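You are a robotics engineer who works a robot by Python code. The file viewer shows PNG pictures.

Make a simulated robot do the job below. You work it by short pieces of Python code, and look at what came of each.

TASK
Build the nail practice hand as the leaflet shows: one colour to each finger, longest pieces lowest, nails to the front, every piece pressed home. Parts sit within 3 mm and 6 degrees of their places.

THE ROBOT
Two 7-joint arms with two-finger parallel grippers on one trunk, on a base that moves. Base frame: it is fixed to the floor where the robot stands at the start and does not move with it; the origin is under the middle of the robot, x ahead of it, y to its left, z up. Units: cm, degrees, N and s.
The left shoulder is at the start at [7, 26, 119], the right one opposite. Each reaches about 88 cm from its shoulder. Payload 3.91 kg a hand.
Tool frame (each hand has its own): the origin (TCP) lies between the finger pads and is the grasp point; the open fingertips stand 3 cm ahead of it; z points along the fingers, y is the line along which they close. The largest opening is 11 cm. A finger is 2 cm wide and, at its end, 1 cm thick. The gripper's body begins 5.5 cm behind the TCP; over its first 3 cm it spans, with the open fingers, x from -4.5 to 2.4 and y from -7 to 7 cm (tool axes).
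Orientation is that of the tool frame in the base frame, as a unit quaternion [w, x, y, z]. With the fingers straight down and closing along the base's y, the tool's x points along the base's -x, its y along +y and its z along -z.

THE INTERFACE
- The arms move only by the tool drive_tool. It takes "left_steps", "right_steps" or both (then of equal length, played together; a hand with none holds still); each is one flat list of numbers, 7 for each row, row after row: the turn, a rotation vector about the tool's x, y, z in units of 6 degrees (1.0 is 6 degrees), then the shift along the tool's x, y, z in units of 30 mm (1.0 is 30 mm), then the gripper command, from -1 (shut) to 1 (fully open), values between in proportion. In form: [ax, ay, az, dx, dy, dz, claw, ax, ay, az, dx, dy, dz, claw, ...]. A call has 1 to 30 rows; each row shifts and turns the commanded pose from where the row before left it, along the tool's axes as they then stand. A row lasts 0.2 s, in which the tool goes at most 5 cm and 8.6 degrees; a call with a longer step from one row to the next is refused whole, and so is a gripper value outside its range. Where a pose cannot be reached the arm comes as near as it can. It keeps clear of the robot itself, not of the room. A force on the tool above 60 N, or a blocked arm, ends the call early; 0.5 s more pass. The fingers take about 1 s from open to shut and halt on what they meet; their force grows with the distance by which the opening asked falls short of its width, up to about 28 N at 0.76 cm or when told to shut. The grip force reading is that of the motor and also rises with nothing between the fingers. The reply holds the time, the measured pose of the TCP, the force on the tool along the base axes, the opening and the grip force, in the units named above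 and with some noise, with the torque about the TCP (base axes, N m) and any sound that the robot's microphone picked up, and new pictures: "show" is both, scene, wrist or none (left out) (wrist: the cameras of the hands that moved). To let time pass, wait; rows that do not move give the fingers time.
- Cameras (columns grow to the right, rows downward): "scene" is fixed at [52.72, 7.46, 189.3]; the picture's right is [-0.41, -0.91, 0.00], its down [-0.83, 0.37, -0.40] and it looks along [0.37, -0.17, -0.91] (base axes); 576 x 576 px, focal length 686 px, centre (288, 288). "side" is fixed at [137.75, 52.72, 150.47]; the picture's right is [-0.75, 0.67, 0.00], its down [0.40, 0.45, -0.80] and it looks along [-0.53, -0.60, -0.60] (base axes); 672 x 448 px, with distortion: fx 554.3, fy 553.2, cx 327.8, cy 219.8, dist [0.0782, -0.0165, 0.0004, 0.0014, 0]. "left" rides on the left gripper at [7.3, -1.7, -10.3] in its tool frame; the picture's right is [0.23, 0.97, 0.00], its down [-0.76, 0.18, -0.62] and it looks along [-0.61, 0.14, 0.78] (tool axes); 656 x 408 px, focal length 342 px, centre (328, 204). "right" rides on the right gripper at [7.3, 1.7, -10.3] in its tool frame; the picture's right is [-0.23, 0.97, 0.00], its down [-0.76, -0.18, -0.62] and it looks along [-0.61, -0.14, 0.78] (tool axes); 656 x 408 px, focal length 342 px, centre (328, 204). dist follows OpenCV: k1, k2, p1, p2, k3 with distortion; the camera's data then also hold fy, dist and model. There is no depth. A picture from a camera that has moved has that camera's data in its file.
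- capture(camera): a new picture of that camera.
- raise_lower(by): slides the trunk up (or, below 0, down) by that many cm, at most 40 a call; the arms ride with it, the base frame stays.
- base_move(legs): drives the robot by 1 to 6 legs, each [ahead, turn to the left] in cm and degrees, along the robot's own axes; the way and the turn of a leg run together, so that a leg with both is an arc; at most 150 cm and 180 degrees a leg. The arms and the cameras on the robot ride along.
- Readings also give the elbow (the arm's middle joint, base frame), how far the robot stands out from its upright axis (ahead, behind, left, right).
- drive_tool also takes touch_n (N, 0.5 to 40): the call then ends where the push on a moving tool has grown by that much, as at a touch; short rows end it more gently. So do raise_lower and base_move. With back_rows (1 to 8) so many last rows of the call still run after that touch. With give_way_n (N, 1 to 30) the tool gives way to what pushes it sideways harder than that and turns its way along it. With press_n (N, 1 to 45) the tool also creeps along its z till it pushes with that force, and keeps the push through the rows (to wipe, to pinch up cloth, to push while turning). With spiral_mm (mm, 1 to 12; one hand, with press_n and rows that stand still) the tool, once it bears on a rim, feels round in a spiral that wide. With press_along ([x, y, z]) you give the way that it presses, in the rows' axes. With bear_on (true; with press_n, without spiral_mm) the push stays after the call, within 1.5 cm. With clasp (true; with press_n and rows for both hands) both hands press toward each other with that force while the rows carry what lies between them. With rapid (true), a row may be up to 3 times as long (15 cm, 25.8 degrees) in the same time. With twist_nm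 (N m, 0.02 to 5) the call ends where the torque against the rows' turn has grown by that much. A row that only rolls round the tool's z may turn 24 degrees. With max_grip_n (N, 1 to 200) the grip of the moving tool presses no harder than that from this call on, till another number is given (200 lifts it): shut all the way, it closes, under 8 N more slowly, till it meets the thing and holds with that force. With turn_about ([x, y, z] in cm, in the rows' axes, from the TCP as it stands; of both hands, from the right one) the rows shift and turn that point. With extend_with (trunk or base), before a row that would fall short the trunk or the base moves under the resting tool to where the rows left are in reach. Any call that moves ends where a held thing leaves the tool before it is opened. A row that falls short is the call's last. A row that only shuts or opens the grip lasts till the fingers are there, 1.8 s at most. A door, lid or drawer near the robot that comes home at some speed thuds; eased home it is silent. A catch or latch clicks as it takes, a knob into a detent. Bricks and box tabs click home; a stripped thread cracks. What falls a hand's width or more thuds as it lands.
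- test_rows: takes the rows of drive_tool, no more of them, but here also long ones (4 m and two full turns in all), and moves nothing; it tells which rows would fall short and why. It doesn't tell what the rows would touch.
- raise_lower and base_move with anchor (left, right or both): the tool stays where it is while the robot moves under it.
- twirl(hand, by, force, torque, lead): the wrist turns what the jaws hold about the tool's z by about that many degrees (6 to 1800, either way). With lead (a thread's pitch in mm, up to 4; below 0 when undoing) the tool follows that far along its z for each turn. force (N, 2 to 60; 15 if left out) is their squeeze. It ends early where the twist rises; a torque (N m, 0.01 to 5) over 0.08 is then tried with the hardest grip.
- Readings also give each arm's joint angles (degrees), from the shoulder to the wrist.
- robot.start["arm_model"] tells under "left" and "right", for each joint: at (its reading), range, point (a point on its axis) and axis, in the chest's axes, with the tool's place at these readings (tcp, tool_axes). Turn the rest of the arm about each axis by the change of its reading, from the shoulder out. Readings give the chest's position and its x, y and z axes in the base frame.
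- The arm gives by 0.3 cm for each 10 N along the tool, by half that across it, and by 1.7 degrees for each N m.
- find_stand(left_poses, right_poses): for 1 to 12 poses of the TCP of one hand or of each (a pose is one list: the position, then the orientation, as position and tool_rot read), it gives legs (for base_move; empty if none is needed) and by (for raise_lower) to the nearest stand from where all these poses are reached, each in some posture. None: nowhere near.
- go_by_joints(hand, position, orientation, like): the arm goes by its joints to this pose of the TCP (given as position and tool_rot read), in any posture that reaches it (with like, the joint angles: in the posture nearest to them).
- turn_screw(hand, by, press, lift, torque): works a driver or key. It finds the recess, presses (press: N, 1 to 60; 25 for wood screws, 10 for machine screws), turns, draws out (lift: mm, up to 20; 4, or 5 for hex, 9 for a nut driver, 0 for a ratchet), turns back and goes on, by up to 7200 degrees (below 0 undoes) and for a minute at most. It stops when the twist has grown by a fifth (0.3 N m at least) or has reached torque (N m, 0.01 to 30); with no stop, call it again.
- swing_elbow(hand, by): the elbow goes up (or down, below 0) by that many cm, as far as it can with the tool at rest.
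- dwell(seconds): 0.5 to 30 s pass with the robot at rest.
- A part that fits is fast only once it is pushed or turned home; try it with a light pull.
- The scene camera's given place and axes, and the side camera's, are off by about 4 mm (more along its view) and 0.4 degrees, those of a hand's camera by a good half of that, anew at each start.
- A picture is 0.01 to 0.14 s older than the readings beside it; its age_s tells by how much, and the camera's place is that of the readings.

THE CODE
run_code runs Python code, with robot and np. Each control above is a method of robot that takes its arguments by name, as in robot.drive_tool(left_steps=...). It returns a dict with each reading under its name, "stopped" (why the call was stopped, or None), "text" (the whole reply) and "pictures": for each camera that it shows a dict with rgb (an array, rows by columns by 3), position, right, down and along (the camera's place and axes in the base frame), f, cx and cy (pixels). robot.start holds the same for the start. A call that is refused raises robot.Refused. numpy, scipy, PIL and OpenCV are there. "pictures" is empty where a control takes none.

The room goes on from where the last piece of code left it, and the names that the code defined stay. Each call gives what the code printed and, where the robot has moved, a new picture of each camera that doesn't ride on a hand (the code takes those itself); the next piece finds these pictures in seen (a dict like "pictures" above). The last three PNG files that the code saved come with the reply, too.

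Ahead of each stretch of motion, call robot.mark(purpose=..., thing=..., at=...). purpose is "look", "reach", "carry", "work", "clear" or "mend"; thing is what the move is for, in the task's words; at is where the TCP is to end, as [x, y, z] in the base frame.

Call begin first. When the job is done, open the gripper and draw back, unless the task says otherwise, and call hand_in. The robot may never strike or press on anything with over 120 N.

Request:
begin()

```text
The code runs in /workdir/runs/start0.
clock: 0.0
left_position: [36.58, 12.22, 109.23]
left_tool_rot: [0.0, -0.001, 1.0, 0.0]
left_ft_force: [-0.2, 0.3, -0.7]
left_wrist_torque: [0.01, 0.0, -0.01]
left_gripper_width: 10.96
left_gripper_force: 0.1
left_joint angles: [129.6, 20.3, -101.3, 132.6, -65.9, 28.9, -155.0]
left_elbow: [35.78, 36.32, 141.83]
right_position: [35.6, -15.17, 107.67]
right_tool_rot: [0.0, 0.0, 1.0, 0.0]
right_ft_force: [-0.2, 0.1, 0.6]
right_wrist_torque: [-0.01, 0.03, 0.0]
right_gripper_width: 11.03
right_gripper_force: 0.1
right_joint angles: [120.8, 25.2, -91.3, 138.4, -76.0, 27.0, -153.7]
right_elbow: [37.77, -39.2, 137.24]
trunk travel left (down, up): [-70.0, 24.0]
robot x, y, heading: [-0.03, -0.09, -0.4]
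stands out: [45.6, 28.4, 43.5, 45.9]
chest position: [0.08, 0.03, 119.07]
chest axes: [[1.0, 0.0, -0.0002], [0.0, 1.0, 0.0], [0.0002, 0.0, 1.0]]
at 0 s; pictures: scene, side
```

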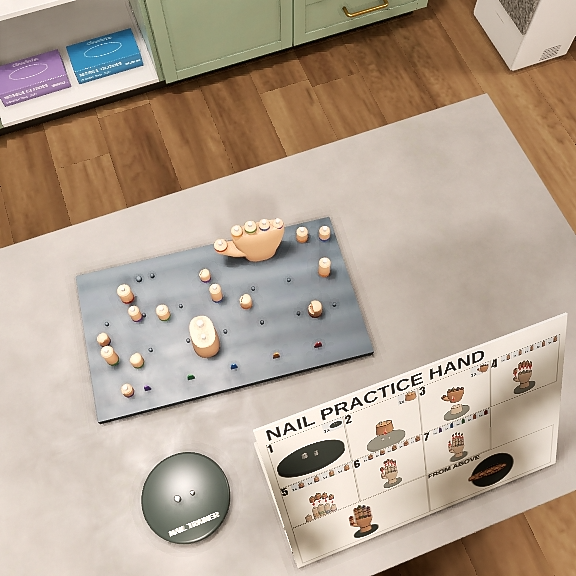

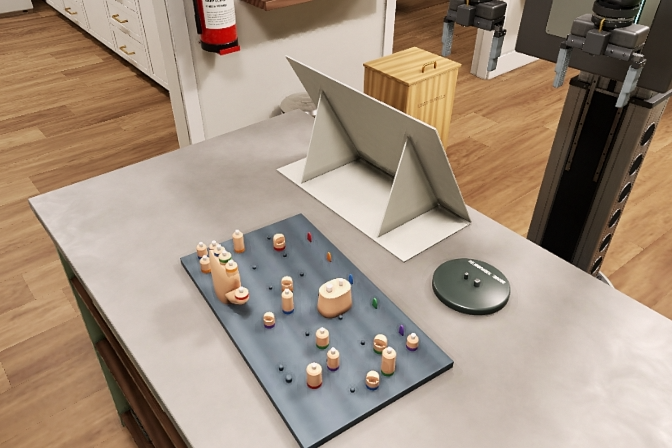

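```python
from PIL import Image
import cv2, json
print(robot.start.keys())
print(robot.start['arm_model'])
P={}
for c in ['scene','side','left','right']:
    r=robot.capture(camera=c)
    P[c]=r['pictures'][c]
    print(c,{k:v for k,v in P[c].items() if k!='rgb'})
    Image.fromarray(P[c]['rgb']).save(f'{c}0.png')
def crop(rgb,x0,y0,x1,y1,s,name):
    im=Image.fromarray(rgb[y0:y1,x0:x1]).resize(((x1-x0)*s,(y1-y0)*s),Image.LANCZOS)
    im.save(name)
crop(P['scene']['rgb'],245,305,576,576,4,'leaf.png')
```

```text
dict_keys(['stopped', 'text', 'clock', 'left_position', 'left_tool_rot', 'left_ft_force', 'left_wrist_torque', 'left_gripper_width', 'left_gripper_force', 'left_joint angles', 'left_elbow', 'right_position', 'right_tool_rot', 'right_ft_force', 'right_wrist_torque', 'right_gripper_width', 'right_gripper_force', 'right_joint angles', 'right_elbow', 'trunk travel left (down, up)', 'robot x, y, heading', 'stands out', 'chest position', 'chest axes', 'pictures', 'arm_model'])
{'left': {'at': [129.59, 20.27, -101.32, 132.63, -65.9, 28.91, -155.04], 'range': [[-66.0, 170.0], [-23.0, 147.0], [-147.0, 147.0], [2.0, 144.0], [-84.0, 84.0], [-115.0, 115.0], [-172.0, 172.0]], 'point': [[6.98, 18.78, 0.01], [6.98, 26.02, 0.01], [15.19, 29.95, 6.8], [35.53, 36.28, 22.84], [33.24, 13.99, 16.05], [36.64, 12.4, 9.27], [36.65, 12.4, 3.77]], 'axis': [[0.0, -1.0, 0.0], [-0.6374, 0.0, 0.7705], [-0.7228, -0.3465, -0.5979], [0.5726, 0.1842, -0.7989], [-0.7938, 0.368, -0.4841], [0.4208, 0.9071, -0.0004], [-0.0005, 0.0007, 1.0]], 'slides': [False, False, False, False, False, False, False], 'tcp': [36.65, 12.39, -9.73], 'tool_axes': [[-1.0, -0.0012, -0.0005], [-0.0012, 1.0, -0.0007], [0.0005, -0.0007, -1.0]]}, 'right': {'at': [120.79, 25.17, -91.3, 138.38, -75.96, 27.04, -153.7], 'range':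 [[-66.0, 170.0], [-23.0, 147.0], [-147.0, 147.0], [2.0, 144.0], [-84.0, 84.0], [-115.0, 115.0], [-172.0, 172.0]], 'point': [[6.98, -18.78, 0.01], [6.98, -26.01, 0.01], [15.81, -30.84, 5.27], [37.57, -39.3, 18.16], [32.36, -16.75, 14.59], [35.53, -15.18, 7.69], [35.53, -15.17, 2.19]], 'axis': [[0.0, -1.0, 0.0], [0.5121, 0.0, -0.8589], [0.7774, -0.4253, 0.4635], [-0.5036, 0.0206, 0.8637], [0.798, 0.394, 0.456], [-0.4431, 0.8965, 0.001], [0.001, 0.0016, -1.0]], 'slides': [False, False, False, False, False, False, False], 'tcp': [35.55, -15.15, -11.31], 'tool_axes': [[-1.0, -0.0001, -0.001], [-0.0001, 1.0, 0.0016], [0.001, 0.0016, -1.0]]}}
scene {'position': array([ 52.72,   7.46, 189.3 ]), 'right': array([-0.4096, -0.9123,  0.    ]), 'down': array([-0.8344,  0.3746, -0.4044]), 'along': array([ 0.3689, -0.1656, -0.9146]), 'f': 685.7, 'cx': 288.0, 'cy': 288.0, 'age_s': 0.052}
side {'position': array([137.75,  52.72, 150.47]), 'right': array([-0.7459,  0.666 ,  0.    ]), 'down': array([ 0.3977,  0.4454, -0.8022]), 'along': array([-0.5342, -0.5984, -0.5971]), 'f': 554.3, 'cx': 327.8, 'cy': 219.8, 'fy': 553.2, 'dist': array([ 0.0782, -0.0165,  0.0004,  0.0014,  0.    ]), 'model': 'radial', 'age_s': 0.048}
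left {'position': array([ 29.41,  10.63, 119.48]), 'right': array([-0.2296,  0.9733, -0.0013]), 'down': array([0.7601, 0.1802, 0.6243]), 'along': array([ 0.6078,  0.1423, -0.7812]), 'f': 341.9, 'cx': 328.0, 'cy': 204.0, 'age_s': 0.034}
right {'position': array([ 28.18, -13.4 , 117.95]), 'right': array([0.227 , 0.9739, 0.0024]), 'down': array([ 0.7625, -0.1792,  0.6216]), 'along': array([ 0.6058, -0.1393, -0.7833]), 'f': 341.9, 'cx': 328.0, 'cy': 204.0, 'age_s': 0.028}
at 0 s; pictures: left0.png, right0.png, leaf.png
```

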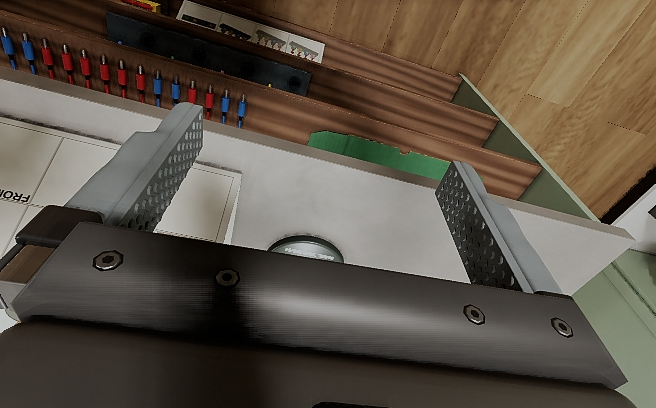

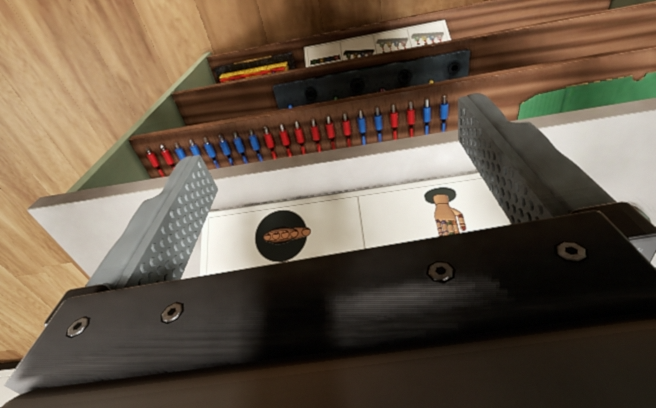

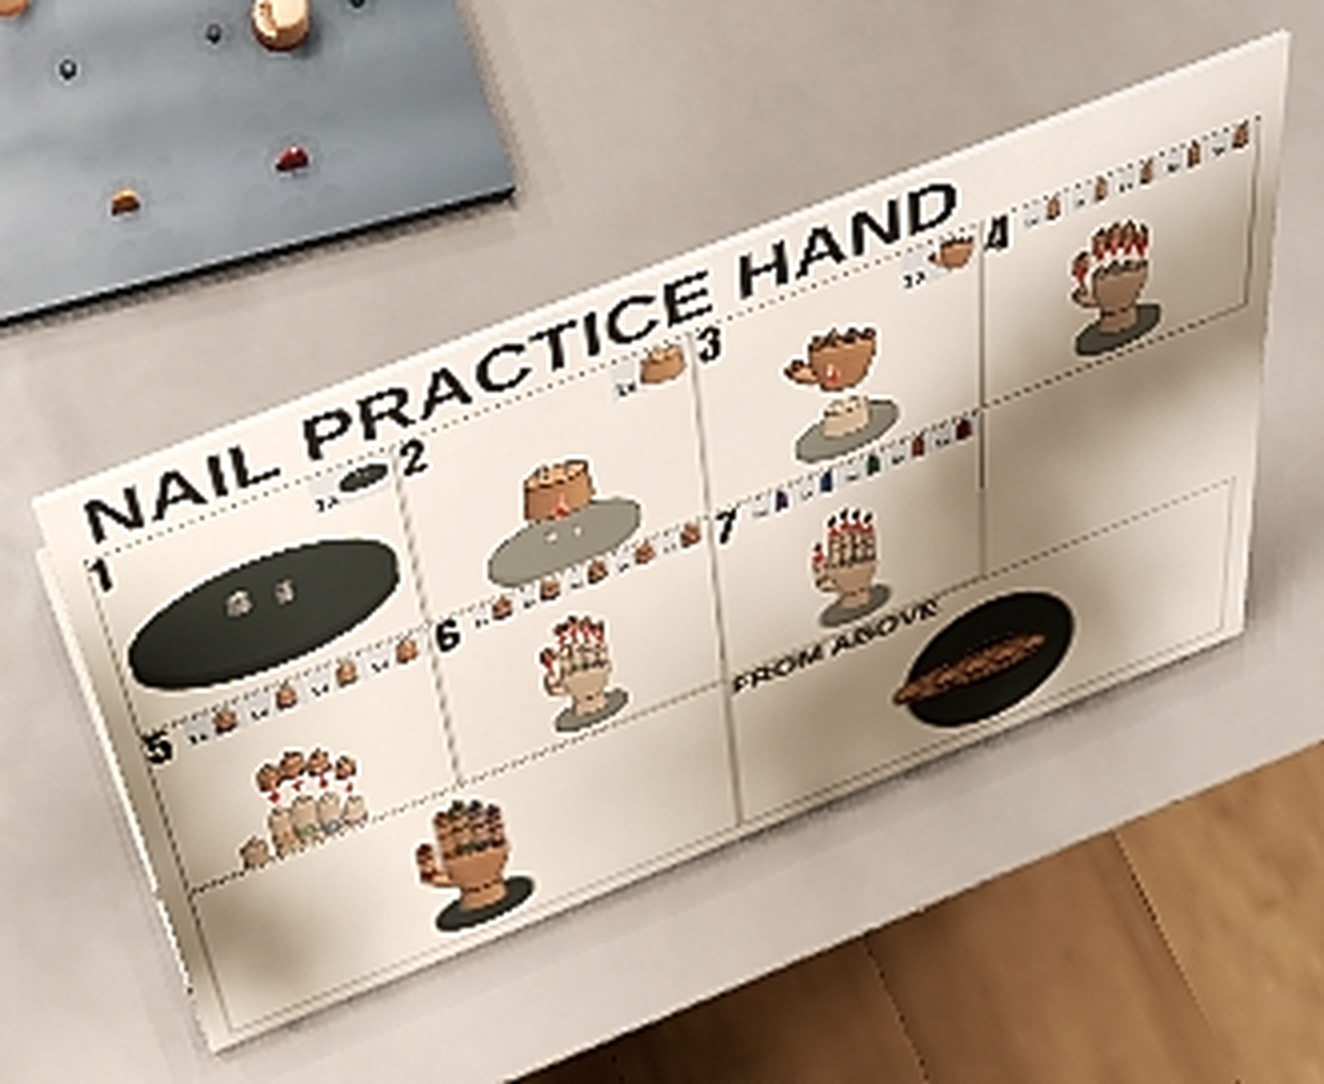

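```python
def avg(c,n=8):
    L=[robot.capture(camera=c)['pictures'][c] for _ in range(n)]
    p=dict(L[0]); p['rgb']=np.mean([l['rgb'].astype(float) for l in L],0).round().astype(np.uint8)
    return p
S0=avg('scene'); D0=avg('side')
crop(S0['rgb'],70,200,380,430,4,'a.png')
crop(D0['rgb'],170,200,520,448,4,'b.png')
crop(S0['rgb'],130,440,240,550,8,'c.png')
```

```text
at 0 s; pictures: a.png, b.png, c.png
```

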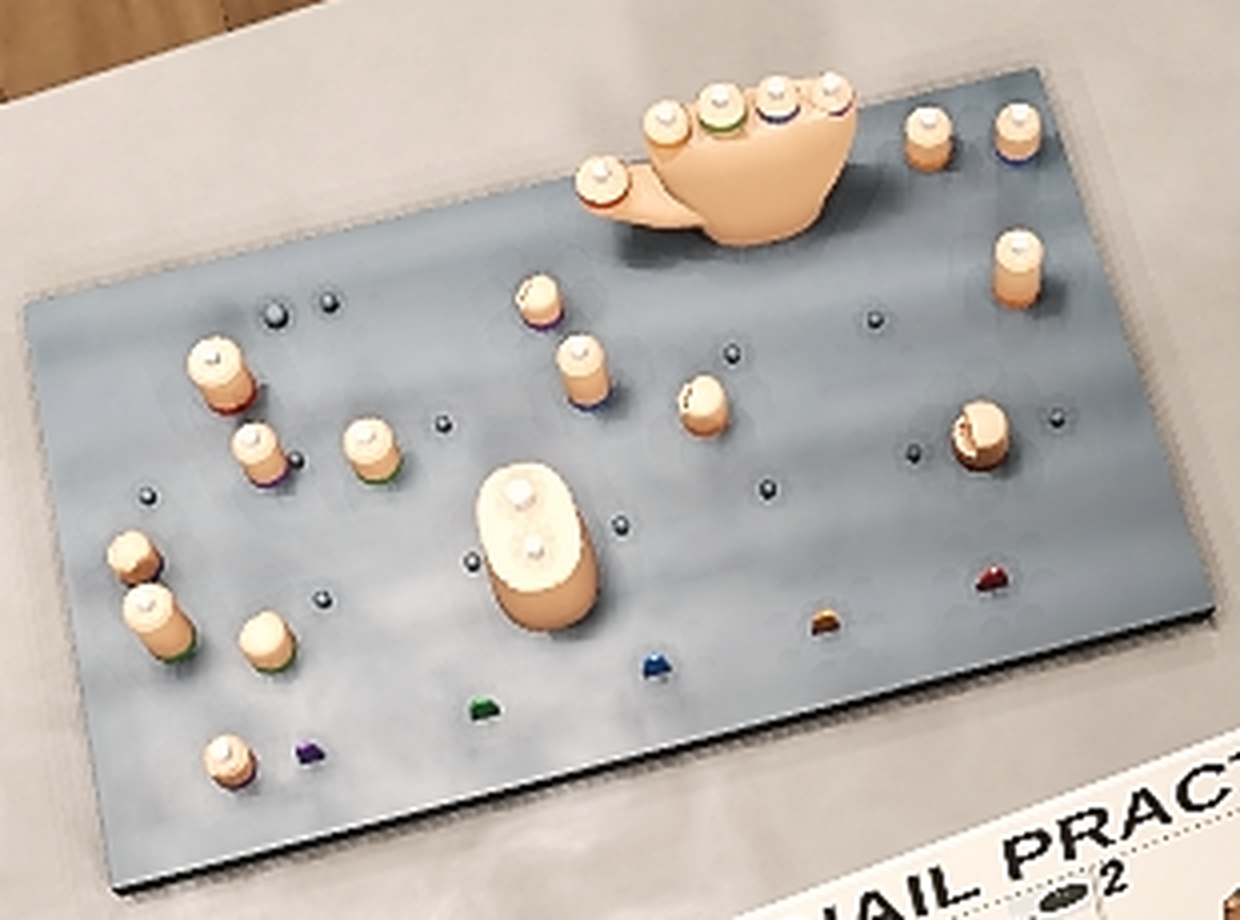

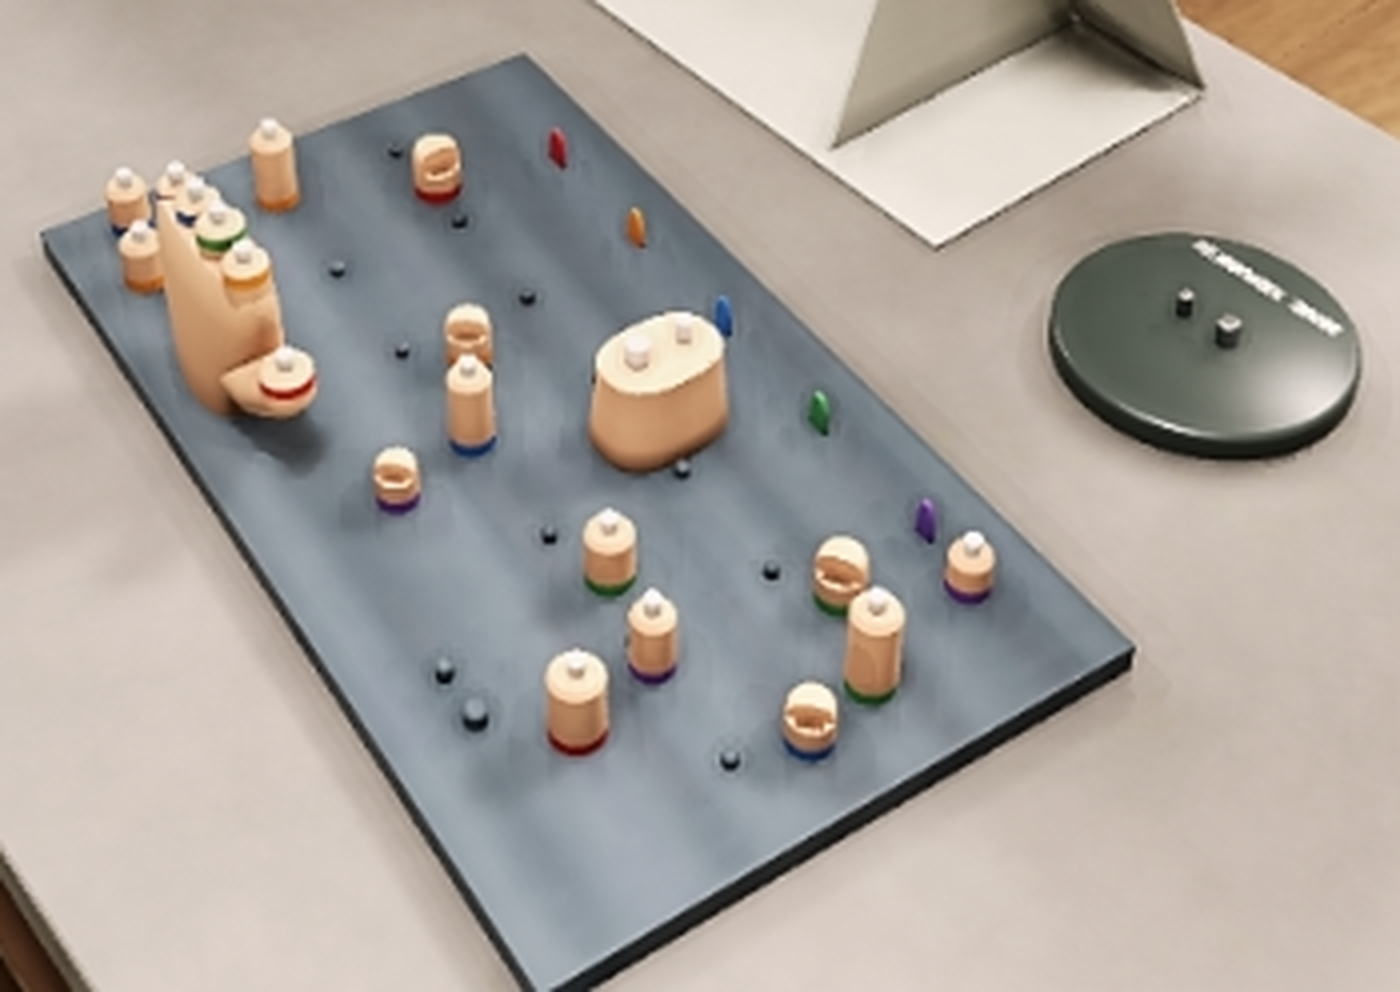

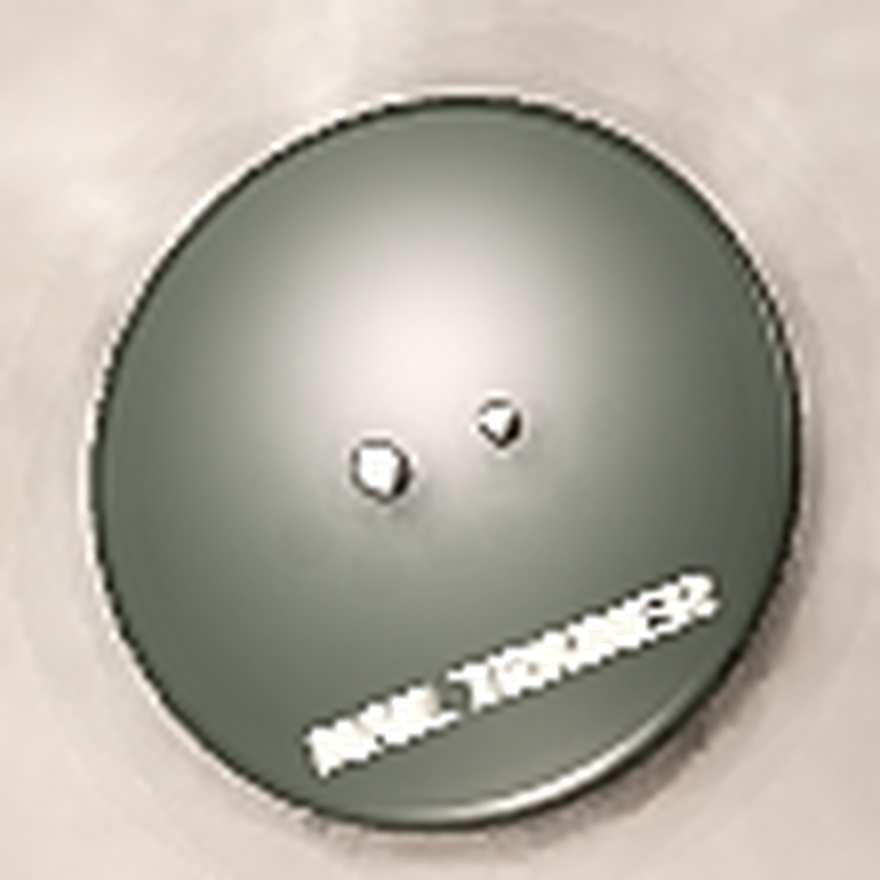

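```python
from scipy.spatial.transform import Rotation as Rot
from scipy.optimize import least_squares
np.set_printoptions(precision=2,suppress=True,linewidth=160)
def camR(p):
    M=np.array([p['right'],p['down'],p['along']],float)
    U,_,Vt=np.linalg.svd(M); return U@Vt
def Kof(p): return np.array([[p['f'],0,p['cx']],[0,p.get('fy',p['f']),p['cy']],[0,0,1.]])
def ray(p,u,v):
    d=p.get('dist',None)
    if d is None: x=np.array([(u-p['cx'])/p['f'],(v-p['cy'])/p.get('fy',p['f']),1.])
    else:
        q=cv2.undistortPoints(np.array([[[u,v]]],float),Kof(p),np.array(d,float))[0,0]; x=np.array([q[0],q[1],1.])
    r=camR(p).T@x; return np.array(p['position'],float), r/np.linalg.norm(r)
def proj(p,X):
    X=np.atleast_2d(np.array(X,float)); c=(X-np.array(p['position']))@camR(p).T
    x=c[:,0]/c[:,2]; y=c[:,1]/c[:,2]
    d=p.get('dist',None)
    if d is not None:
        r2=x*x+y*y; k=1+d[0]*r2+d[1]*r2**2+d[4]*r2**3
        x,y=x*k+2*d[2]*x*y+d[3]*(r2+2*x*x), y*k+d[2]*(r2+2*y*y)+2*d[3]*x*y
    return np.stack([p['f']*x+p['cx'],p.get('fy',p['f'])*y+p['cy']],1)
def tri(obs):
    A=np.zeros((3,3));b=np.zeros(3);rs=[]
    for p,u,v in obs:
        o,d=ray(p,u,v);M=np.eye(3)-np.outer(d,d);A+=M;b+=M@o;rs.append((o,M))
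    X=np.linalg.solve(A,b); return X,[float(np.linalg.norm(M@(X-o))) for o,M in rs]
def onz(p,u,v,z):
    o,d=ray(p,u,v); return o+d*(z-o[2])/d[2]
F={'redL':((212,357),(576,663)),'purL':((253,438),(653,600)),'grnM':((367,435),(609,520)),'grnL':((146,603),(877,598)),
'purM':((225,752),(973,542)),'bluL':((580,350),(469,364)),'orgL':((1019,245),(268,127)),'orgM':((928,118),(140,229)),'bluM':((1019,114),(124,177)),
'purT':((539,295),(396,462)),'orgT':((703,400),(467,320)),'redT':((980,425),(436,150)),'grnT':((265,635),(841,555)),'bluT':((133,555),(810,700)),
'redN':((992,577),(558,148)),'orgN':((825,621),(637,227)),'bluN':((656,665),(723,316)),'grnN':((484,708),(819,412)),'purN':((310,751),(926,520)),
'wB':((520,492),(637,348)),'wS':((534,547),(683,328)),'pRed':((601,170),(285,357)),'pOrg':((667,114),(244,250)),'pGrn':((720,97),(219,210)),'pBlu':((776,89),(196,186)),'pPur':((832,84),(176,170)),
'c1':((25,303),(536,995)),'c2':((1036,68),(42,234)),'c3':((1213,606),(525,55)),'c4':((113,886),(1133,648)),
'e1':((276,314),(475,712)),'e2':((329,301),(444,668)),'e3':((148,495),(730,757)),'e4':((443,423),(549,533)),'e5':((323,599),(771,570)),'e6':((472,561),(682,467)),'e7':((732,353),(402,350)),'e8':((768,488),(527,296)),'e9':((875,319),(337,268)),'e10':((913,452),(459,219)),'e11':((1057,418),(395,150))}
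OB={k:((70+a[0]/4,200+a[1]/4),(170+b[0]/4,200+b[1]/4)) for k,(a,b) in F.items()}
OB['bB']=((130+380/8,440+468/8),(170+1228/4,200+322/4)); OB['bS']=((130+498/8,440+420/8),(170+1185/4,200+295/4))
X0={}
for k,(a,b) in OB.items():
    X,e=tri([(S0,*a),(D0,*b)]); X0[k]=X; print(k,X,np.round(e,2))
```

```text
redL [105.13  13.46  86.56] [0.16 0.16]
purL [101.11  13.1   86.42] [0.16 0.16]
grnM [99.53  8.85 86.02] [0.16 0.16]
grnL [95.67 19.09 87.58] [0.17 0.17]
purM [89.49 18.46 85.4 ] [0.14 0.14]
bluL [98.97 -0.36 87.23] [0.18 0.18]
orgL [ 96.07 -18.82  87.16] [0.3 0.3]
orgM [103.65 -18.12  85.79] [0.19 0.19]
bluM [102.23 -21.77  85.79] [0.2 0.2]
purT [103.14   0.07  84.81] [0.21 0.21]
orgT [95.9  -4.41 84.91] [0.27 0.27]
redT [ 90.01 -14.24  85.35] [0.22 0.22]
grnT [93.52 15.46 85.11] [0.19 0.19]
bluT [99.02 19.23 84.83] [0.2 0.2]
redN [ 84.32 -12.17  83.71] [0.19 0.19]
orgN [85.39 -5.24 83.71] [0.2 0.2]
bluN [86.5   1.68 83.6 ] [0.2 0.2]
grnN [87.62  8.63 83.66] [0.18 0.18]
purN [88.76 15.57 83.69] [0.14 0.14]
wB [93.84  4.13 88.07] [0.17 0.17]
wS [91.54  4.44 87.94] [0.21 0.21]
pRed [105.29  -3.98  89.1 ] [0.15 0.15]
pOrg [104.8   -6.97  92.47] [0.16 0.16]
pGrn [104.43  -9.16  92.93] [0.2 0.2]
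pBlu [104.07 -11.45  92.57] [0.22 0.22]
pPur [103.7  -13.73  91.85] [0.19 0.19]
c1 [112.77  20.22  82.67] [0.12 0.12]
c2 [105.54 -24.35  82.6 ] [0.18 0.18]
c3 [ 79.82 -20.09  82.77] [0.25 0.25]
c4 [87.05 24.48 82.84] [0.12 0.12]
e1 [107.61  10.56  83.2 ] [0.13 0.13]
e2 [107.25   8.28  83.24] [0.15 0.15]
e3 [101.97  18.11  83.15] [0.12 0.12]
e4 [100.04   5.81  83.13] [0.17 0.17]
e5 [94.77 12.99 83.11] [0.16 0.16]
e6 [93.77  6.85 83.28] [0.19 0.19]
e7 [98.07 -6.49 83.09] [0.18 0.18]
e8 [91.82 -5.47 83.15] [0.2 0.2]
e9 [ 97.05 -12.68  83.14] [0.22 0.22]
e10 [ 90.82 -11.63  83.2 ] [0.22 0.22]
e11 [ 89.83 -17.84  83.09] [0.28 0.28]
bB [70.91 16.98 84.3 ] [0.25 0.25]
bS [70.83 14.69 84.26] [0.26 0.26]
at 0 s; pictures: none, as the robot has not moved
```

```python
zt=81.7
for n,(u,v) in dict(farL=(0,247),farR=(486,94),rightE=(576,262),nearA=(372,576),nearB=(576,493)).items(): print(n,onz(S0,u,v,zt))
for n,(u,v) in dict(farR=(29,198),nearR=(312,110),near=(672,325),near2=(472,213),far=(198,448),leafA=(404,260),leafB=(471,223),leafC=(277,170)).items(): print('side',n,onz(D0,u,v,zt))
print(tri([(S0,254,429),(D0,433,128)]),tri([(S0,567,313),(D0,287,56)]))
print(onz(S0,298,568,zt),onz(S0,556,463,zt))
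for c,pts in dict(left=[(0,68),(300,148),(632,233)],right=[(28,207),(300,153),(656,88)]).items():
    for u,v in pts: print(c,onz(P[c],u,v,zt))
crop(D0['rgb'],400,0,672,330,3,'a.png')
crop(P['right']['rgb'],190,160,520,280,4,'b.png')
print(robot.start['text'])
```

```text
farL [124.12  31.04  81.7 ]
farR [118.17 -64.48  81.7 ]
rightE [ 80.06 -59.9   81.7 ]
nearA [49.57 -4.45 81.7 ]
nearB [ 47.26 -37.93  81.7 ]
side farR [118.94 -64.92  81.7 ]
side nearR [ 44.92 -57.97  81.7 ]
side near [53.75 42.09 81.7 ]
side near2 [52.04  2.17 81.7 ]
side far [122.8   10.14  81.7 ]
side leafA [73.97  2.89 81.7 ]
side leafB [55.06  4.16 81.7 ]
side leafC [ 72.03 -38.91  81.7 ]
(array([ 70.57,   3.63, 108.39]), [0.37018320591874176, 0.37018320591874454]) (array([ 67.81, -38.35, 108.12]), [0.11712049588258747, 0.11712049588258693])
[54.93  4.87 81.7 ] [ 52.28 -37.64  81.7 ]
left [ 48.73 -21.08  81.7 ]
left [50.89 12.05 81.7 ]
left [53.66 63.62 81.7 ]
right [ 47.39 -59.66  81.7 ]
right [ 47.77 -21.36  81.7 ]
right [48.82 17.88 81.7 ]
clock: 0.0
left_position: [36.58, 12.22, 109.23]
left_tool_rot: [0.0, -0.001, 1.0, 0.0]
left_ft_force: [-0.2, 0.3, -0.7]
left_wrist_torque: [0.01, 0.0, -0.01]
left_gripper_width: 10.96
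left_gripper_force: 0.1
left_joint angles: [129.6, 20.3, -101.3, 132.6, -65.9, 28.9, -155.0]
left_elbow: [35.78, 36.32, 141.83]
right_position: [35.6, -15.17, 107.67]
right_tool_rot: [0.0, 0.0, 1.0, 0.0]
right_ft_force: [-0.2, 0.1, 0.6]
right_wrist_torque: [-0.01, 0.03, 0.0]
right_gripper_width: 11.03
right_gripper_force: 0.1
right_joint angles: [120.8, 25.2, -91.3, 138.4, -76.0, 27.0, -153.7]
right_elbow: [37.77, -39.2, 137.24]
trunk travel left (down, up): [-70.0, 24.0]
robot x, y, heading: [-0.03, -0.09, -0.4]
stands out: [45.6, 28.4, 43.5, 45.9]
chest position: [0.08, 0.03, 119.07]
chest axes: [[1.0, 0.0, -0.0002], [0.0, 1.0, 0.0], [0.0002, 0.0, 1.0]]
at 0 s; pictures: a.png, b.png
```

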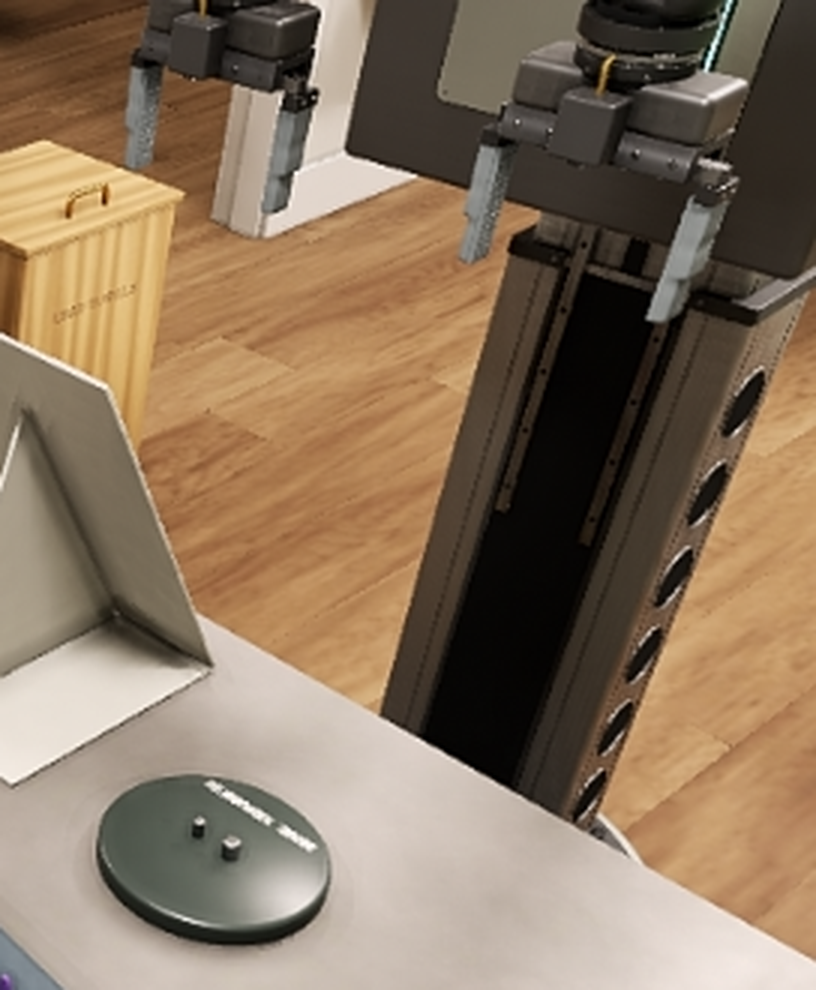

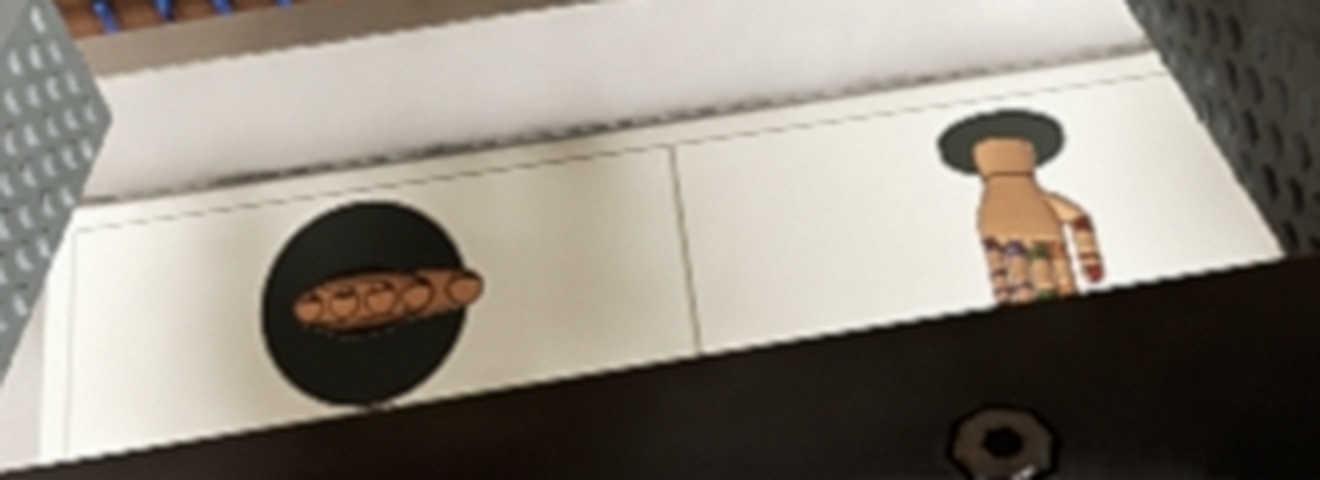

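```python
AM=robot.start['arm_model']
def fk(hand,q):
    m=AM[hand]; T=np.eye(4); pts=[]
    for i in range(7):
        a=np.array(m['axis'][i]);a/=np.linalg.norm(a);p=np.array(m['point'][i])
        pts.append(T[:3,:3]@p+T[:3,3])
        R=Rot.from_rotvec(a*np.radians(q[i]-m['at'][i])).as_matrix()
        M=np.eye(4);M[:3,:3]=R;M[:3,3]=p-R@p;T=T@M
    return T[:3,:3]@np.array(m['tcp'])+T[:3,3], T[:3,:3]@np.array(m['tool_axes']).T, np.array(pts)
for q4 in [2,10,20,30,45,60,90,120,144]:
    q=list(AM['left']['at']);q[3]=q4;p,R,pts=fk('left',q);print(q4,np.linalg.norm(pts[5]-pts[1]))
print(fk('left',[0,0,0,0,0,0,0]))
def Rdown(yaw):
    c,s=np.cos(np.radians(yaw)),np.sin(np.radians(yaw))
    x=np.array([c,s,0]);z=np.array([0,0,-1.]);return np.array([x,np.cross(z,x),z]).T
def quat(R):
    q=Rot.from_matrix(R).as_quat();return [float(q[3]),float(q[0]),float(q[1]),float(q[2])]
def Rq(q): return Rot.from_quat([q[1],q[2],q[3],q[0]]).as_matrix()
poses=[[105.1,13.5,87]+quat(Rdown(81)),[102.2,-21.8,87]+quat(Rdown(81)),[104.3,-10.3,93]+quat(Rdown(81)),[71,16,87]+quat(Rdown(88)),[71,16,110]+quat(Rdown(88)),[90,-14,87]+quat(Rdown(-9)),[99,19,87]+quat(Rdown(-9))]
print(robot.find_stand(left_poses=poses))
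for z in [0,10,20,30,40]:
    print(z,[onz(D0,u,v,z) for u,v in [(596,273),(606,278),(613,287)]])
crop(D0['rgb'],560,240,650,310,10,'a.png')
Image.fromarray(np.rot90(P['left']['rgb'],2)).resize((1312,816),Image.LANCZOS).save('b.png')
```

```text
2 64.70864295770295
10 64.91237718491165
20 64.74139213686804
30 64.09902151984053
45 62.26485154681803
60 59.419431382655375
90 50.944569735142984
120 39.41248255409845
144 28.83632363084984
(array([  6.98,  26.02, -87.79]), array([[-1.,  0.,  0.],
       [ 0.,  1.,  0.],
       [-0.,  0., -1.]]), array([[  6.98,  18.78,   0.01],
       [  6.98,  26.02,   0.01],
       [  6.98,  26.02, -11.35],
       [ 10.08,  26.02, -37.83],
       [  6.98,  26.01, -61.04],
       [  6.98,  26.02, -68.79],
       [  6.98,  26.02, -74.29]]))
{'stopped': None, 'text': 'legs: [[0.0, 26.6], [16.77, 0.0], [0.0, -116.6]]\nby: -10.0', 'legs': [[0.0, 26.6], [16.77, 0.0], [0.0, -116.6]], 'by': -10.0, 'pictures': {}}
0 [array([-52.53,  -1.03,   0.  ]), array([-52.62,   2.9 ,   0.  ]), array([-49.68,   7.05,   0.  ])]
10 [array([-39.89,   2.55,  10.  ]), array([-39.97,   6.21,  10.  ]), array([-37.22,  10.09,  10.  ])]
20 [array([-27.24,   6.12,  20.  ]), array([-27.31,   9.52,  20.  ]), array([-24.77,  13.12,  20.  ])]
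30 [array([-14.59,   9.69,  30.  ]), array([-14.66,  12.83,  30.  ]), array([-12.31,  16.16,  30.  ])]
40 [array([-1.95, 13.26, 40.  ]), array([-2.01, 16.14, 40.  ]), array([ 0.15, 19.19, 40.  ])]
at 0 s; pictures: scene, side, a.png, b.png
```

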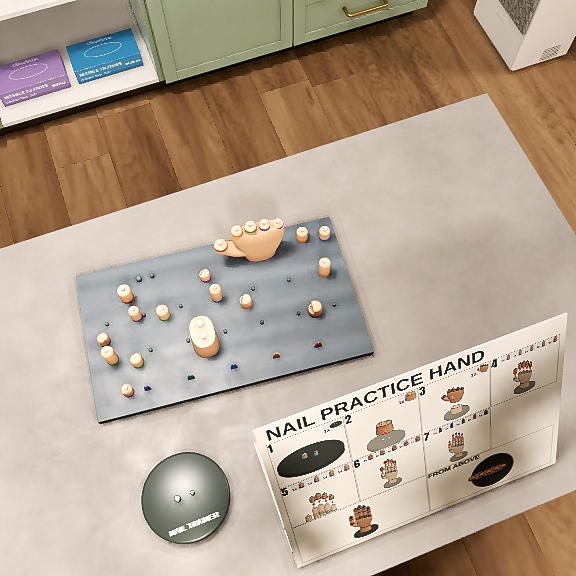

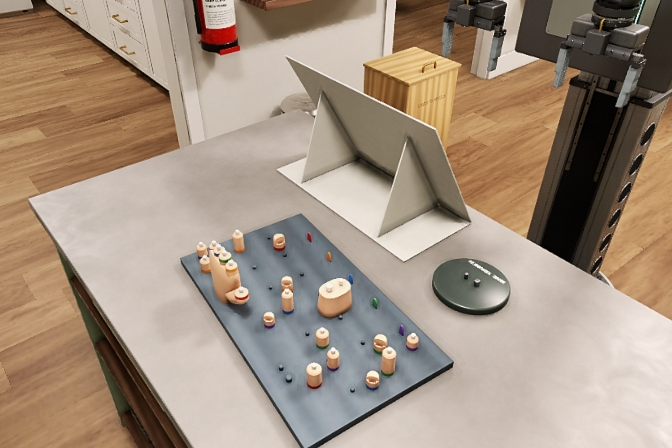

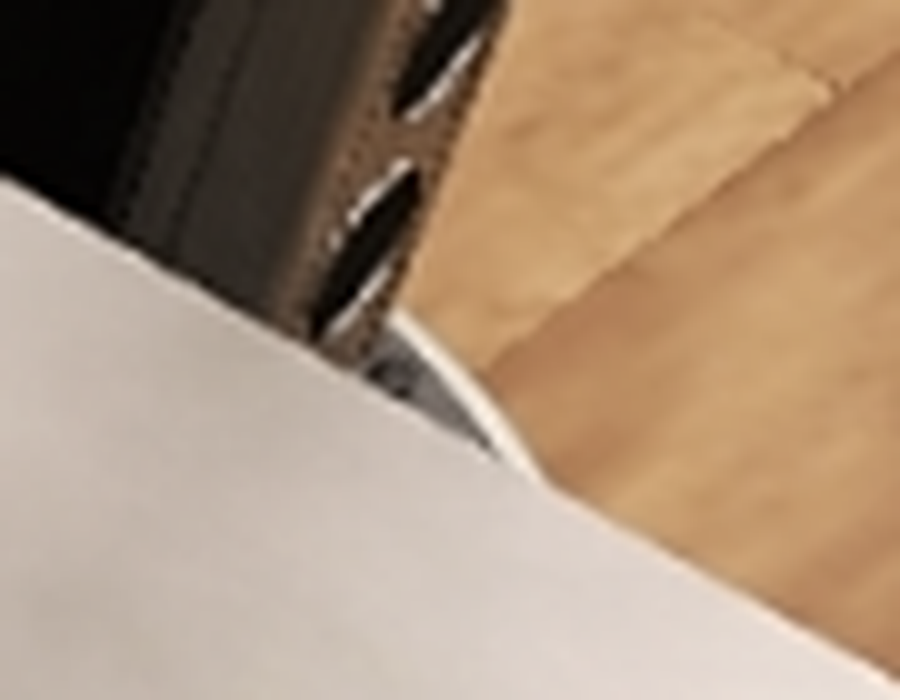

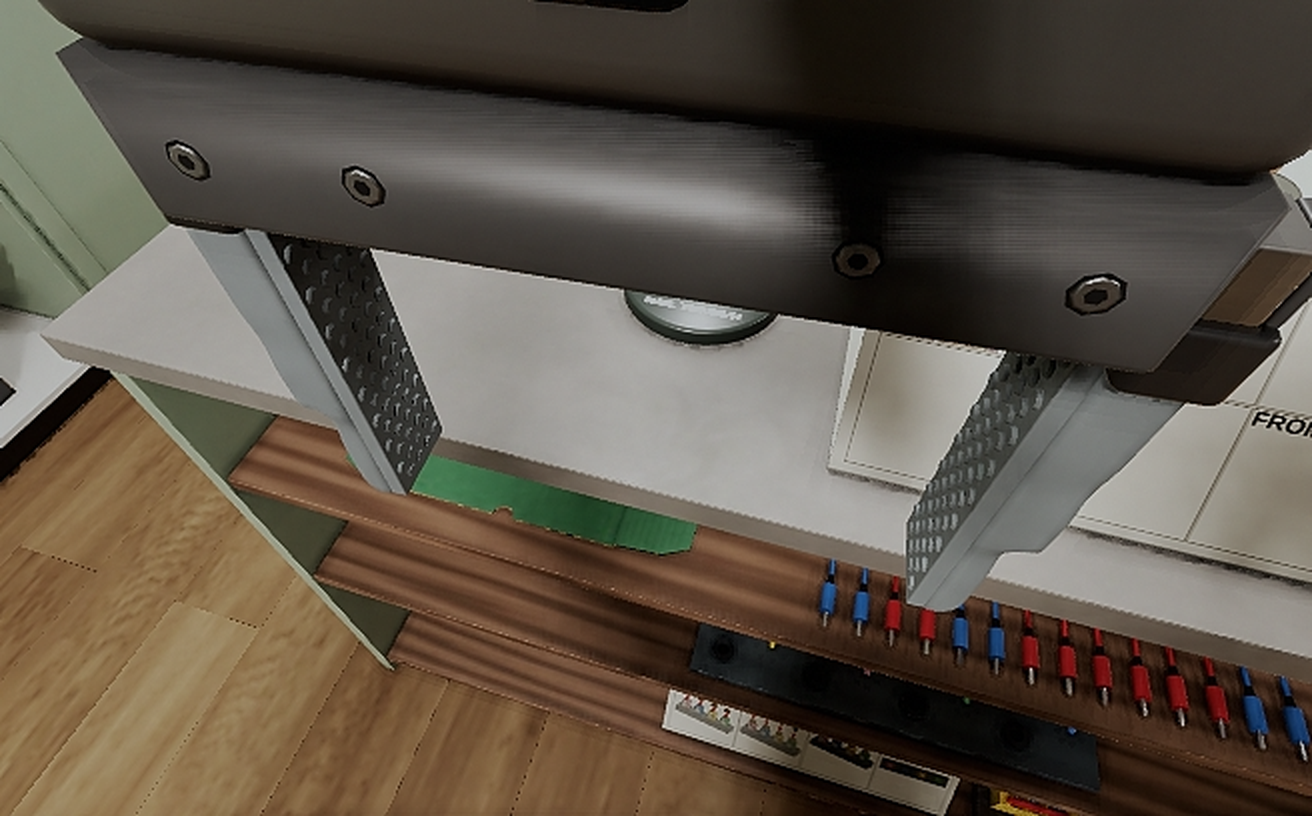

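```python
for u,v in [(392,666),(668,752),(800,800)]:
    print('floor/cab',onz(P['left'],656-u/2,408-v/2,0), onz(P['left'],656-u/2,408-v/2,3))
print('right cam',onz(P['right'],208,55,0))
print('bin',onz(D0,447,150,0),[onz(D0,u,v,60) for u,v in [(364,62),(420,47),(461,66),(412,84)]])
print('wall',onz(D0,474,79,0),onz(D0,186,148,0),onz(D0,520,68,0))
print('far cab',onz(S0,165,83,0),onz(S0,428,10,0),onz(S0,513,71,0))
def fkfull(hand,q):
    m=AM[hand]; R=np.eye(3);t=np.zeros(3); pts=[];axs=[]
    for i in range(7):
        a=np.array(m['axis'][i]);a=a/np.linalg.norm(a);p=np.array(m['point'][i])
        pts.append(R@p+t);axs.append(R@a)
        th=np.radians(q[i]-m['at'][i]);K=np.array([[0,-a[2],a[1]],[a[2],0,-a[0]],[-a[1],a[0],0]])
        Ri=np.eye(3)+np.sin(th)*K+(1-np.cos(th))*K@K
        t=R@(p-Ri@p)+t;R=R@Ri
    return R@np.array(m['tcp'])+t,R@np.array(m['tool_axes']).T,np.array(pts),np.array(axs)
print(fkfull('left',[0]*7)[3])
RNG=np.array(AM['left']['range'])
def ik(p,R,q0,it=60,hand='left',pull=0.0):
    q=np.array(q0,float)
    for k in range(it):
        pp,RR,pts,axs=fkfull(hand,q)
        e=np.r_[p-pp,20*Rot.from_matrix(R@RR.T).as_rotvec()]
        J=np.r_[np.cross(axs,pp-pts).T,20*axs.T]
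        if np.linalg.norm(e)<0.02 and (pull==0 or k>25): break
        Jp=J.T@np.linalg.inv(J@J.T+1.0*np.eye(6))
        dq=np.degrees(Jp@e)
        if pull and k<it-15:
            mid=RNG.mean(1);half=(RNG[:,1]-RNG[:,0])/2
            g=-pull*((q-mid)/half)**5*20
            dq+=(np.eye(7)-np.linalg.pinv(J)@J)@g
        dq*=min(1,20/max(abs(dq).max(),1e-9))
        q=np.clip(q+dq,RNG[:,0],RNG[:,1])
    return q,np.linalg.norm(e)
def Rz(a):
    c,s=np.cos(np.radians(a)),np.sin(np.radians(a));return np.array([[c,-s,0],[s,c,0],[0,0,1.]])
def leafdist(pts):
    # top edge of leaflet
    a=np.array([70.6,3.8,108.4]);b=np.array([67.8,-38.4,108.2]);best=1e9
    L=a+np.linspace(0,1,30)[:,None]*(b-a)
    for i,j in [(1,3),(3,4),(4,5)]:
        S=pts[i]+np.linspace(0,1,15)[:,None]*(pts[j]-pts[i])
        best=min(best,np.linalg.norm(S[:,None]-L[None],axis=2).min())
    return best
TG={'wrist':([92.7,4.3,87],-9),'placeW':([71,16,87],88),'palm':([104.3,-10.3,91],81),'bluM':([102.2,-21.8,86],81),'bluMup':([102.2,-21.8,98],81),'redL':([105.1,13.5,86],81),'redT':([90,-14.2,86],-9),'purT':([103,0,86],-9),'bluT':([99,19.2,86],-9),'redN':([84.3,-12.2,86],81),'purN':([88.8,15.6,86],81),'top':([71,15,112],88),'thumb':([71,22,93],88)}
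def evalstand(x,y,h,zc,verbose=False):
    out=[]
    for k,(p,yaw) in TG.items():
        pc=Rz(-h)@(np.array(p)-[x,y,zc]);Rc=Rz(-h)@Rdown(yaw)
        q0=np.array(AM['left']['at']);q0[3]=70;q0[6]=0
        best=None
        for s in [q0,[100,60,-30,60,0,70,0],[90,80,-90,60,-60,30,0],[60,60,0,60,0,80,0]]:
            q,e=ik(pc,Rc,s,pull=1.0)
            mg=np.minimum(q-RNG[:,0],RNG[:,1]-q).min()
            pts=fkfull('left',q)[2]@Rz(h).T+[x,y,zc]
            c=(e<0.1,mg,q,e,leafdist(pts),pts[3])
            if best is None or c[:2]>best[:2]: best=c
        out.append(best)
        if verbose: print(k,best[0],round(best[1]),np.round(best[2]),round(best[3],2),'leaf',round(best[4],1),'elbow',best[5])
    return out
evalstand(20,0,-60,119,True);
```

```text
floor/cab [56.71 63.5   0.  ] [56.02 62.17  3.  ]
floor/cab [54.44 14.41  0.  ] [53.81 14.31  3.  ]
floor/cab [52.54 -6.78  0.  ] [51.96 -6.34  3.  ]
right cam [ 49.85 -58.45   0.  ]
bin [ -87.67 -102.44    0.  ] [array([ -32.38, -114.04,   60.  ]), array([ -64.54, -109.77,   60.  ]), array([-59.58, -82.54,  60.  ]), array([-29.86, -83.98,  60.  ])]
wall [-178.02 -151.78    0.  ] [  17.1  -198.95    0.  ] [-217.04 -141.8     0.  ]
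far cab [217.72 -19.72  -0.  ] [ 209.97 -119.57   -0.  ] [ 172.7  -132.96   -0.  ]
[[ 0. -1.  0.]
 [ 1.  0.  0.]
 [-0. -0.  1.]
 [-0. -1. -0.]
 [ 1. -0.  0.]
 [-0. -1. -0.]
 [-0. -0.  1.]]
wrist True 36 [-25. 111. -18. 100. -44.  12. -23.] 0.0 leaf 19.3 elbow [ 80.89  17.9  129.33]
placeW True 3 [ 37. 118. -88. 141. -42. -18.  75.] 0.0 leaf 12.4 elbow [ 71.91  32.1  130.83]
palm True 6 [  98.   56. -118.   41.  -78.   19.   37.] 0.0 leaf 11.7 elbow [ 83.53   1.32 120.68]
bluM True 10 [  89.   35. -137.   26.  -64.   42.   52.] 0.0 leaf 8.8 elbow [ 79.55 -10.67 116.38]
bluMup True 1 [ 105.   35. -146.   31.  -73.   47.   48.] 0.0 leaf 14.5 elbow [ 79.47 -10.11 124.61]
redL True 8 [  82.   81. -100.   45.  -76.   11.   16.] 0.0 leaf 14.1 elbow [ 82.29  18.07 117.31]
redT True 10 [  93.   65. -109.   89.  -74.    2.  -15.] 0.0 leaf 11.2 elbow [ 83.99   7.56 119.09]
purT True 8 [  89.   73. -106.   57.  -76.    9.  -54.] 0.0 leaf 11.9 elbow [ 83.58  12.44 117.9 ]
bluT True 36 [-20. 111. -48.  81. -22.  28. -35.] 0.0 leaf 19.9 elbow [ 80.22  19.9  129.25]
redN True 9 [  93.   70. -108.  105.  -75.   -3.   86.] 0.0 leaf 11.8 elbow [ 83.84  10.33 118.93]
purN True 31 [ 39. 108. -75. 105. -53.   5.  52.] 0.0 leaf 21.3 elbow [ 75.61  29.64 126.24]
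top True 1 [147.   8.  72. 143.  42.  33.  63.] 0.02 leaf 25.2 elbow [ 63.05  -5.91 150.41]
thumb True 3 [145.  47.  87. 141.  37.  -5.  52.] 0.01 leaf 18.5 elbow [ 78.53  10.08 138.38]
at 0 s; pictures: none, as the robot has not moved
```

```python
import time
def selfmotion(pc,Rc,seeds):
    sols=[]
    for s in seeds:
        q,e=ik(pc,Rc,s,it=40)
        if e>0.1: continue
        sols.append(q)
        for sg in (1,-1):
            qq=q.copy();prev=None
            for n in range(30):
                pp,RR,pts,axs=fkfull('left',qq)
                J=np.r_[np.cross(axs,pp-pts).T,20*axs.T];v=np.linalg.svd(J)[2][-1]
                if prev is None: v*=sg
                elif v@prev<0: v=-v
                prev=v
                q2,e=ik(pc,Rc,np.clip(qq+10*v,RNG[:,0],RNG[:,1]),it=6)
                if e>0.1 or np.linalg.norm(q2-qq)<3: break
                qq=q2;sols.append(qq)
        break
    return sols
TG['grnL']=([95.7,19.1,87],81);TG['orgL']=([96,-18.8,87],81)
def ev2(x,y,h,zc,verbose=False):
    res={}
    for k,(p,yaw) in TG.items():
        pc=Rz(-h)@(np.array(p)-[x,y,zc]);Rc=Rz(-h)@Rdown(yaw)
        S=selfmotion(pc,Rc,[[100,60,-90,60,-60,30,30],[60,80,-60,100,-50,20,30],[90,40,-120,40,-60,40,40]])
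        best=(-99,0,None,None)
        for q in S:
            mg=np.minimum(q-RNG[:,0],RNG[:,1]-q).min()
            pts=fkfull('left',q)[2]@Rz(h).T+[x,y,zc];ld=leafdist(pts)
            sc=min(mg,3*(ld-8))
            if sc>best[0]: best=(sc,ld,q,pts[3])
        res[k]=best
        if verbose: print(k,round(best[0]),round(best[1],1),None if best[2] is None else np.round(best[2]),best[3])
    return res
t=time.time()
for h,y,zc in [(-45,-18,119),(-45,-18,125),(-60,-11.5,119),(-60,-11.5,125),(-60,-11.5,130),(-60,-5,125),(-60,-18,125),(-75,-5,125),(-75,-11.5,125),(-75,0,128)]:
    r=ev2(20.5,y,h,zc);print(h,y,zc,{k:int(v[0]) for k,v in r.items()},round(time.time()-t))
```

```text
-45 -18 119 {'wrist': 9, 'placeW': 13, 'palm': 11, 'bluM': 10, 'bluMup': 8, 'redL': 1, 'redT': 14, 'purT': 11, 'bluT': 14, 'redN': 14, 'purN': 33, 'top': 6, 'thumb': 16, 'grnL': 30, 'orgL': 15} 0
-45 -18 125 {'wrist': 20, 'placeW': 13, 'palm': 19, 'bluM': 15, 'bluMup': 14, 'redL': 5, 'redT': 23, 'purT': 19, 'bluT': 22, 'redN': 20, 'purN': 35, 'top': 9, 'thumb': 23, 'grnL': 22, 'orgL': 21} 1
-60 -11.5 119 {'wrist': 32, 'placeW': 12, 'palm': 9, 'bluM': 12, 'bluMup': 7, 'redL': 6, 'redT': 10, 'purT': 8, 'bluT': 25, 'redN': 8, 'purN': 31, 'top': -99, 'thumb': 17, 'grnL': 31, 'orgL': 13} 2
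-60 -11.5 125 {'wrist': 37, 'placeW': 13, 'palm': 17, 'bluM': 20, 'bluMup': 11, 'redL': 18, 'redT': 21, 'purT': 22, 'bluT': 34, 'redN': 21, 'purN': 37, 'top': -99, 'thumb': 21, 'grnL': 39, 'orgL': 22} 2
-60 -11.5 130 {'wrist': 39, 'placeW': 13, 'palm': 24, 'bluM': 26, 'bluMup': 16, 'redL': 24, 'redT': 28, 'purT': 30, 'bluT': 39, 'redN': 21, 'purN': 37, 'top': 0, 'thumb': 25, 'grnL': 46, 'orgL': 28} 3
-60 -5 125 {'wrist': 39, 'placeW': 11, 'palm': 17, 'bluM': 18, 'bluMup': 11, 'redL': 23, 'redT': 21, 'purT': 23, 'bluT': 39, 'redN': 21, 'purN': 40, 'top': -99, 'thumb': 11, 'grnL': 43, 'orgL': 23} 3
-60 -18 125 {'wrist': 36, 'placeW': 13, 'palm': 15, 'bluM': 21, 'bluMup': 8, 'redL': 15, 'redT': 21, 'purT': 21, 'bluT': 28, 'redN': 21, 'purN': 33, 'top': -99, 'thumb': 28, 'grnL': 36, 'orgL': 20} 4
-75 -5 125 {'wrist': 36, 'placeW': 13, 'palm': 11, 'bluM': 21, 'bluMup': 6, 'redL': 28, 'redT': 36, 'purT': 34, 'bluT': 29, 'redN': 21, 'purN': 36, 'top': -99, 'thumb': 7, 'grnL': 33, 'orgL': 21} 5
-75 -11.5 125 {'wrist': 37, 'placeW': 5, 'palm': 39, 'bluM': 23, 'bluMup': -99, 'redL': -99, 'redT': 37, 'purT': 34, 'bluT': 15, 'redN': 21, 'purN': 31, 'top': -99, 'thumb': 3, 'grnL': 22, 'orgL': 37} 5
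-75 0 128 {'wrist': 40, 'placeW': 13, 'palm': 21, 'bluM': 25, 'bluMup': 12, 'redL': 34, 'redT': 28, 'purT': 33, 'bluT': 39, 'redN': 21, 'purN': 39, 'top': -99, 'thumb': 15, 'grnL': 43, 'orgL': 26} 6
at 0 s; pictures: none, as the robot has not moved
```

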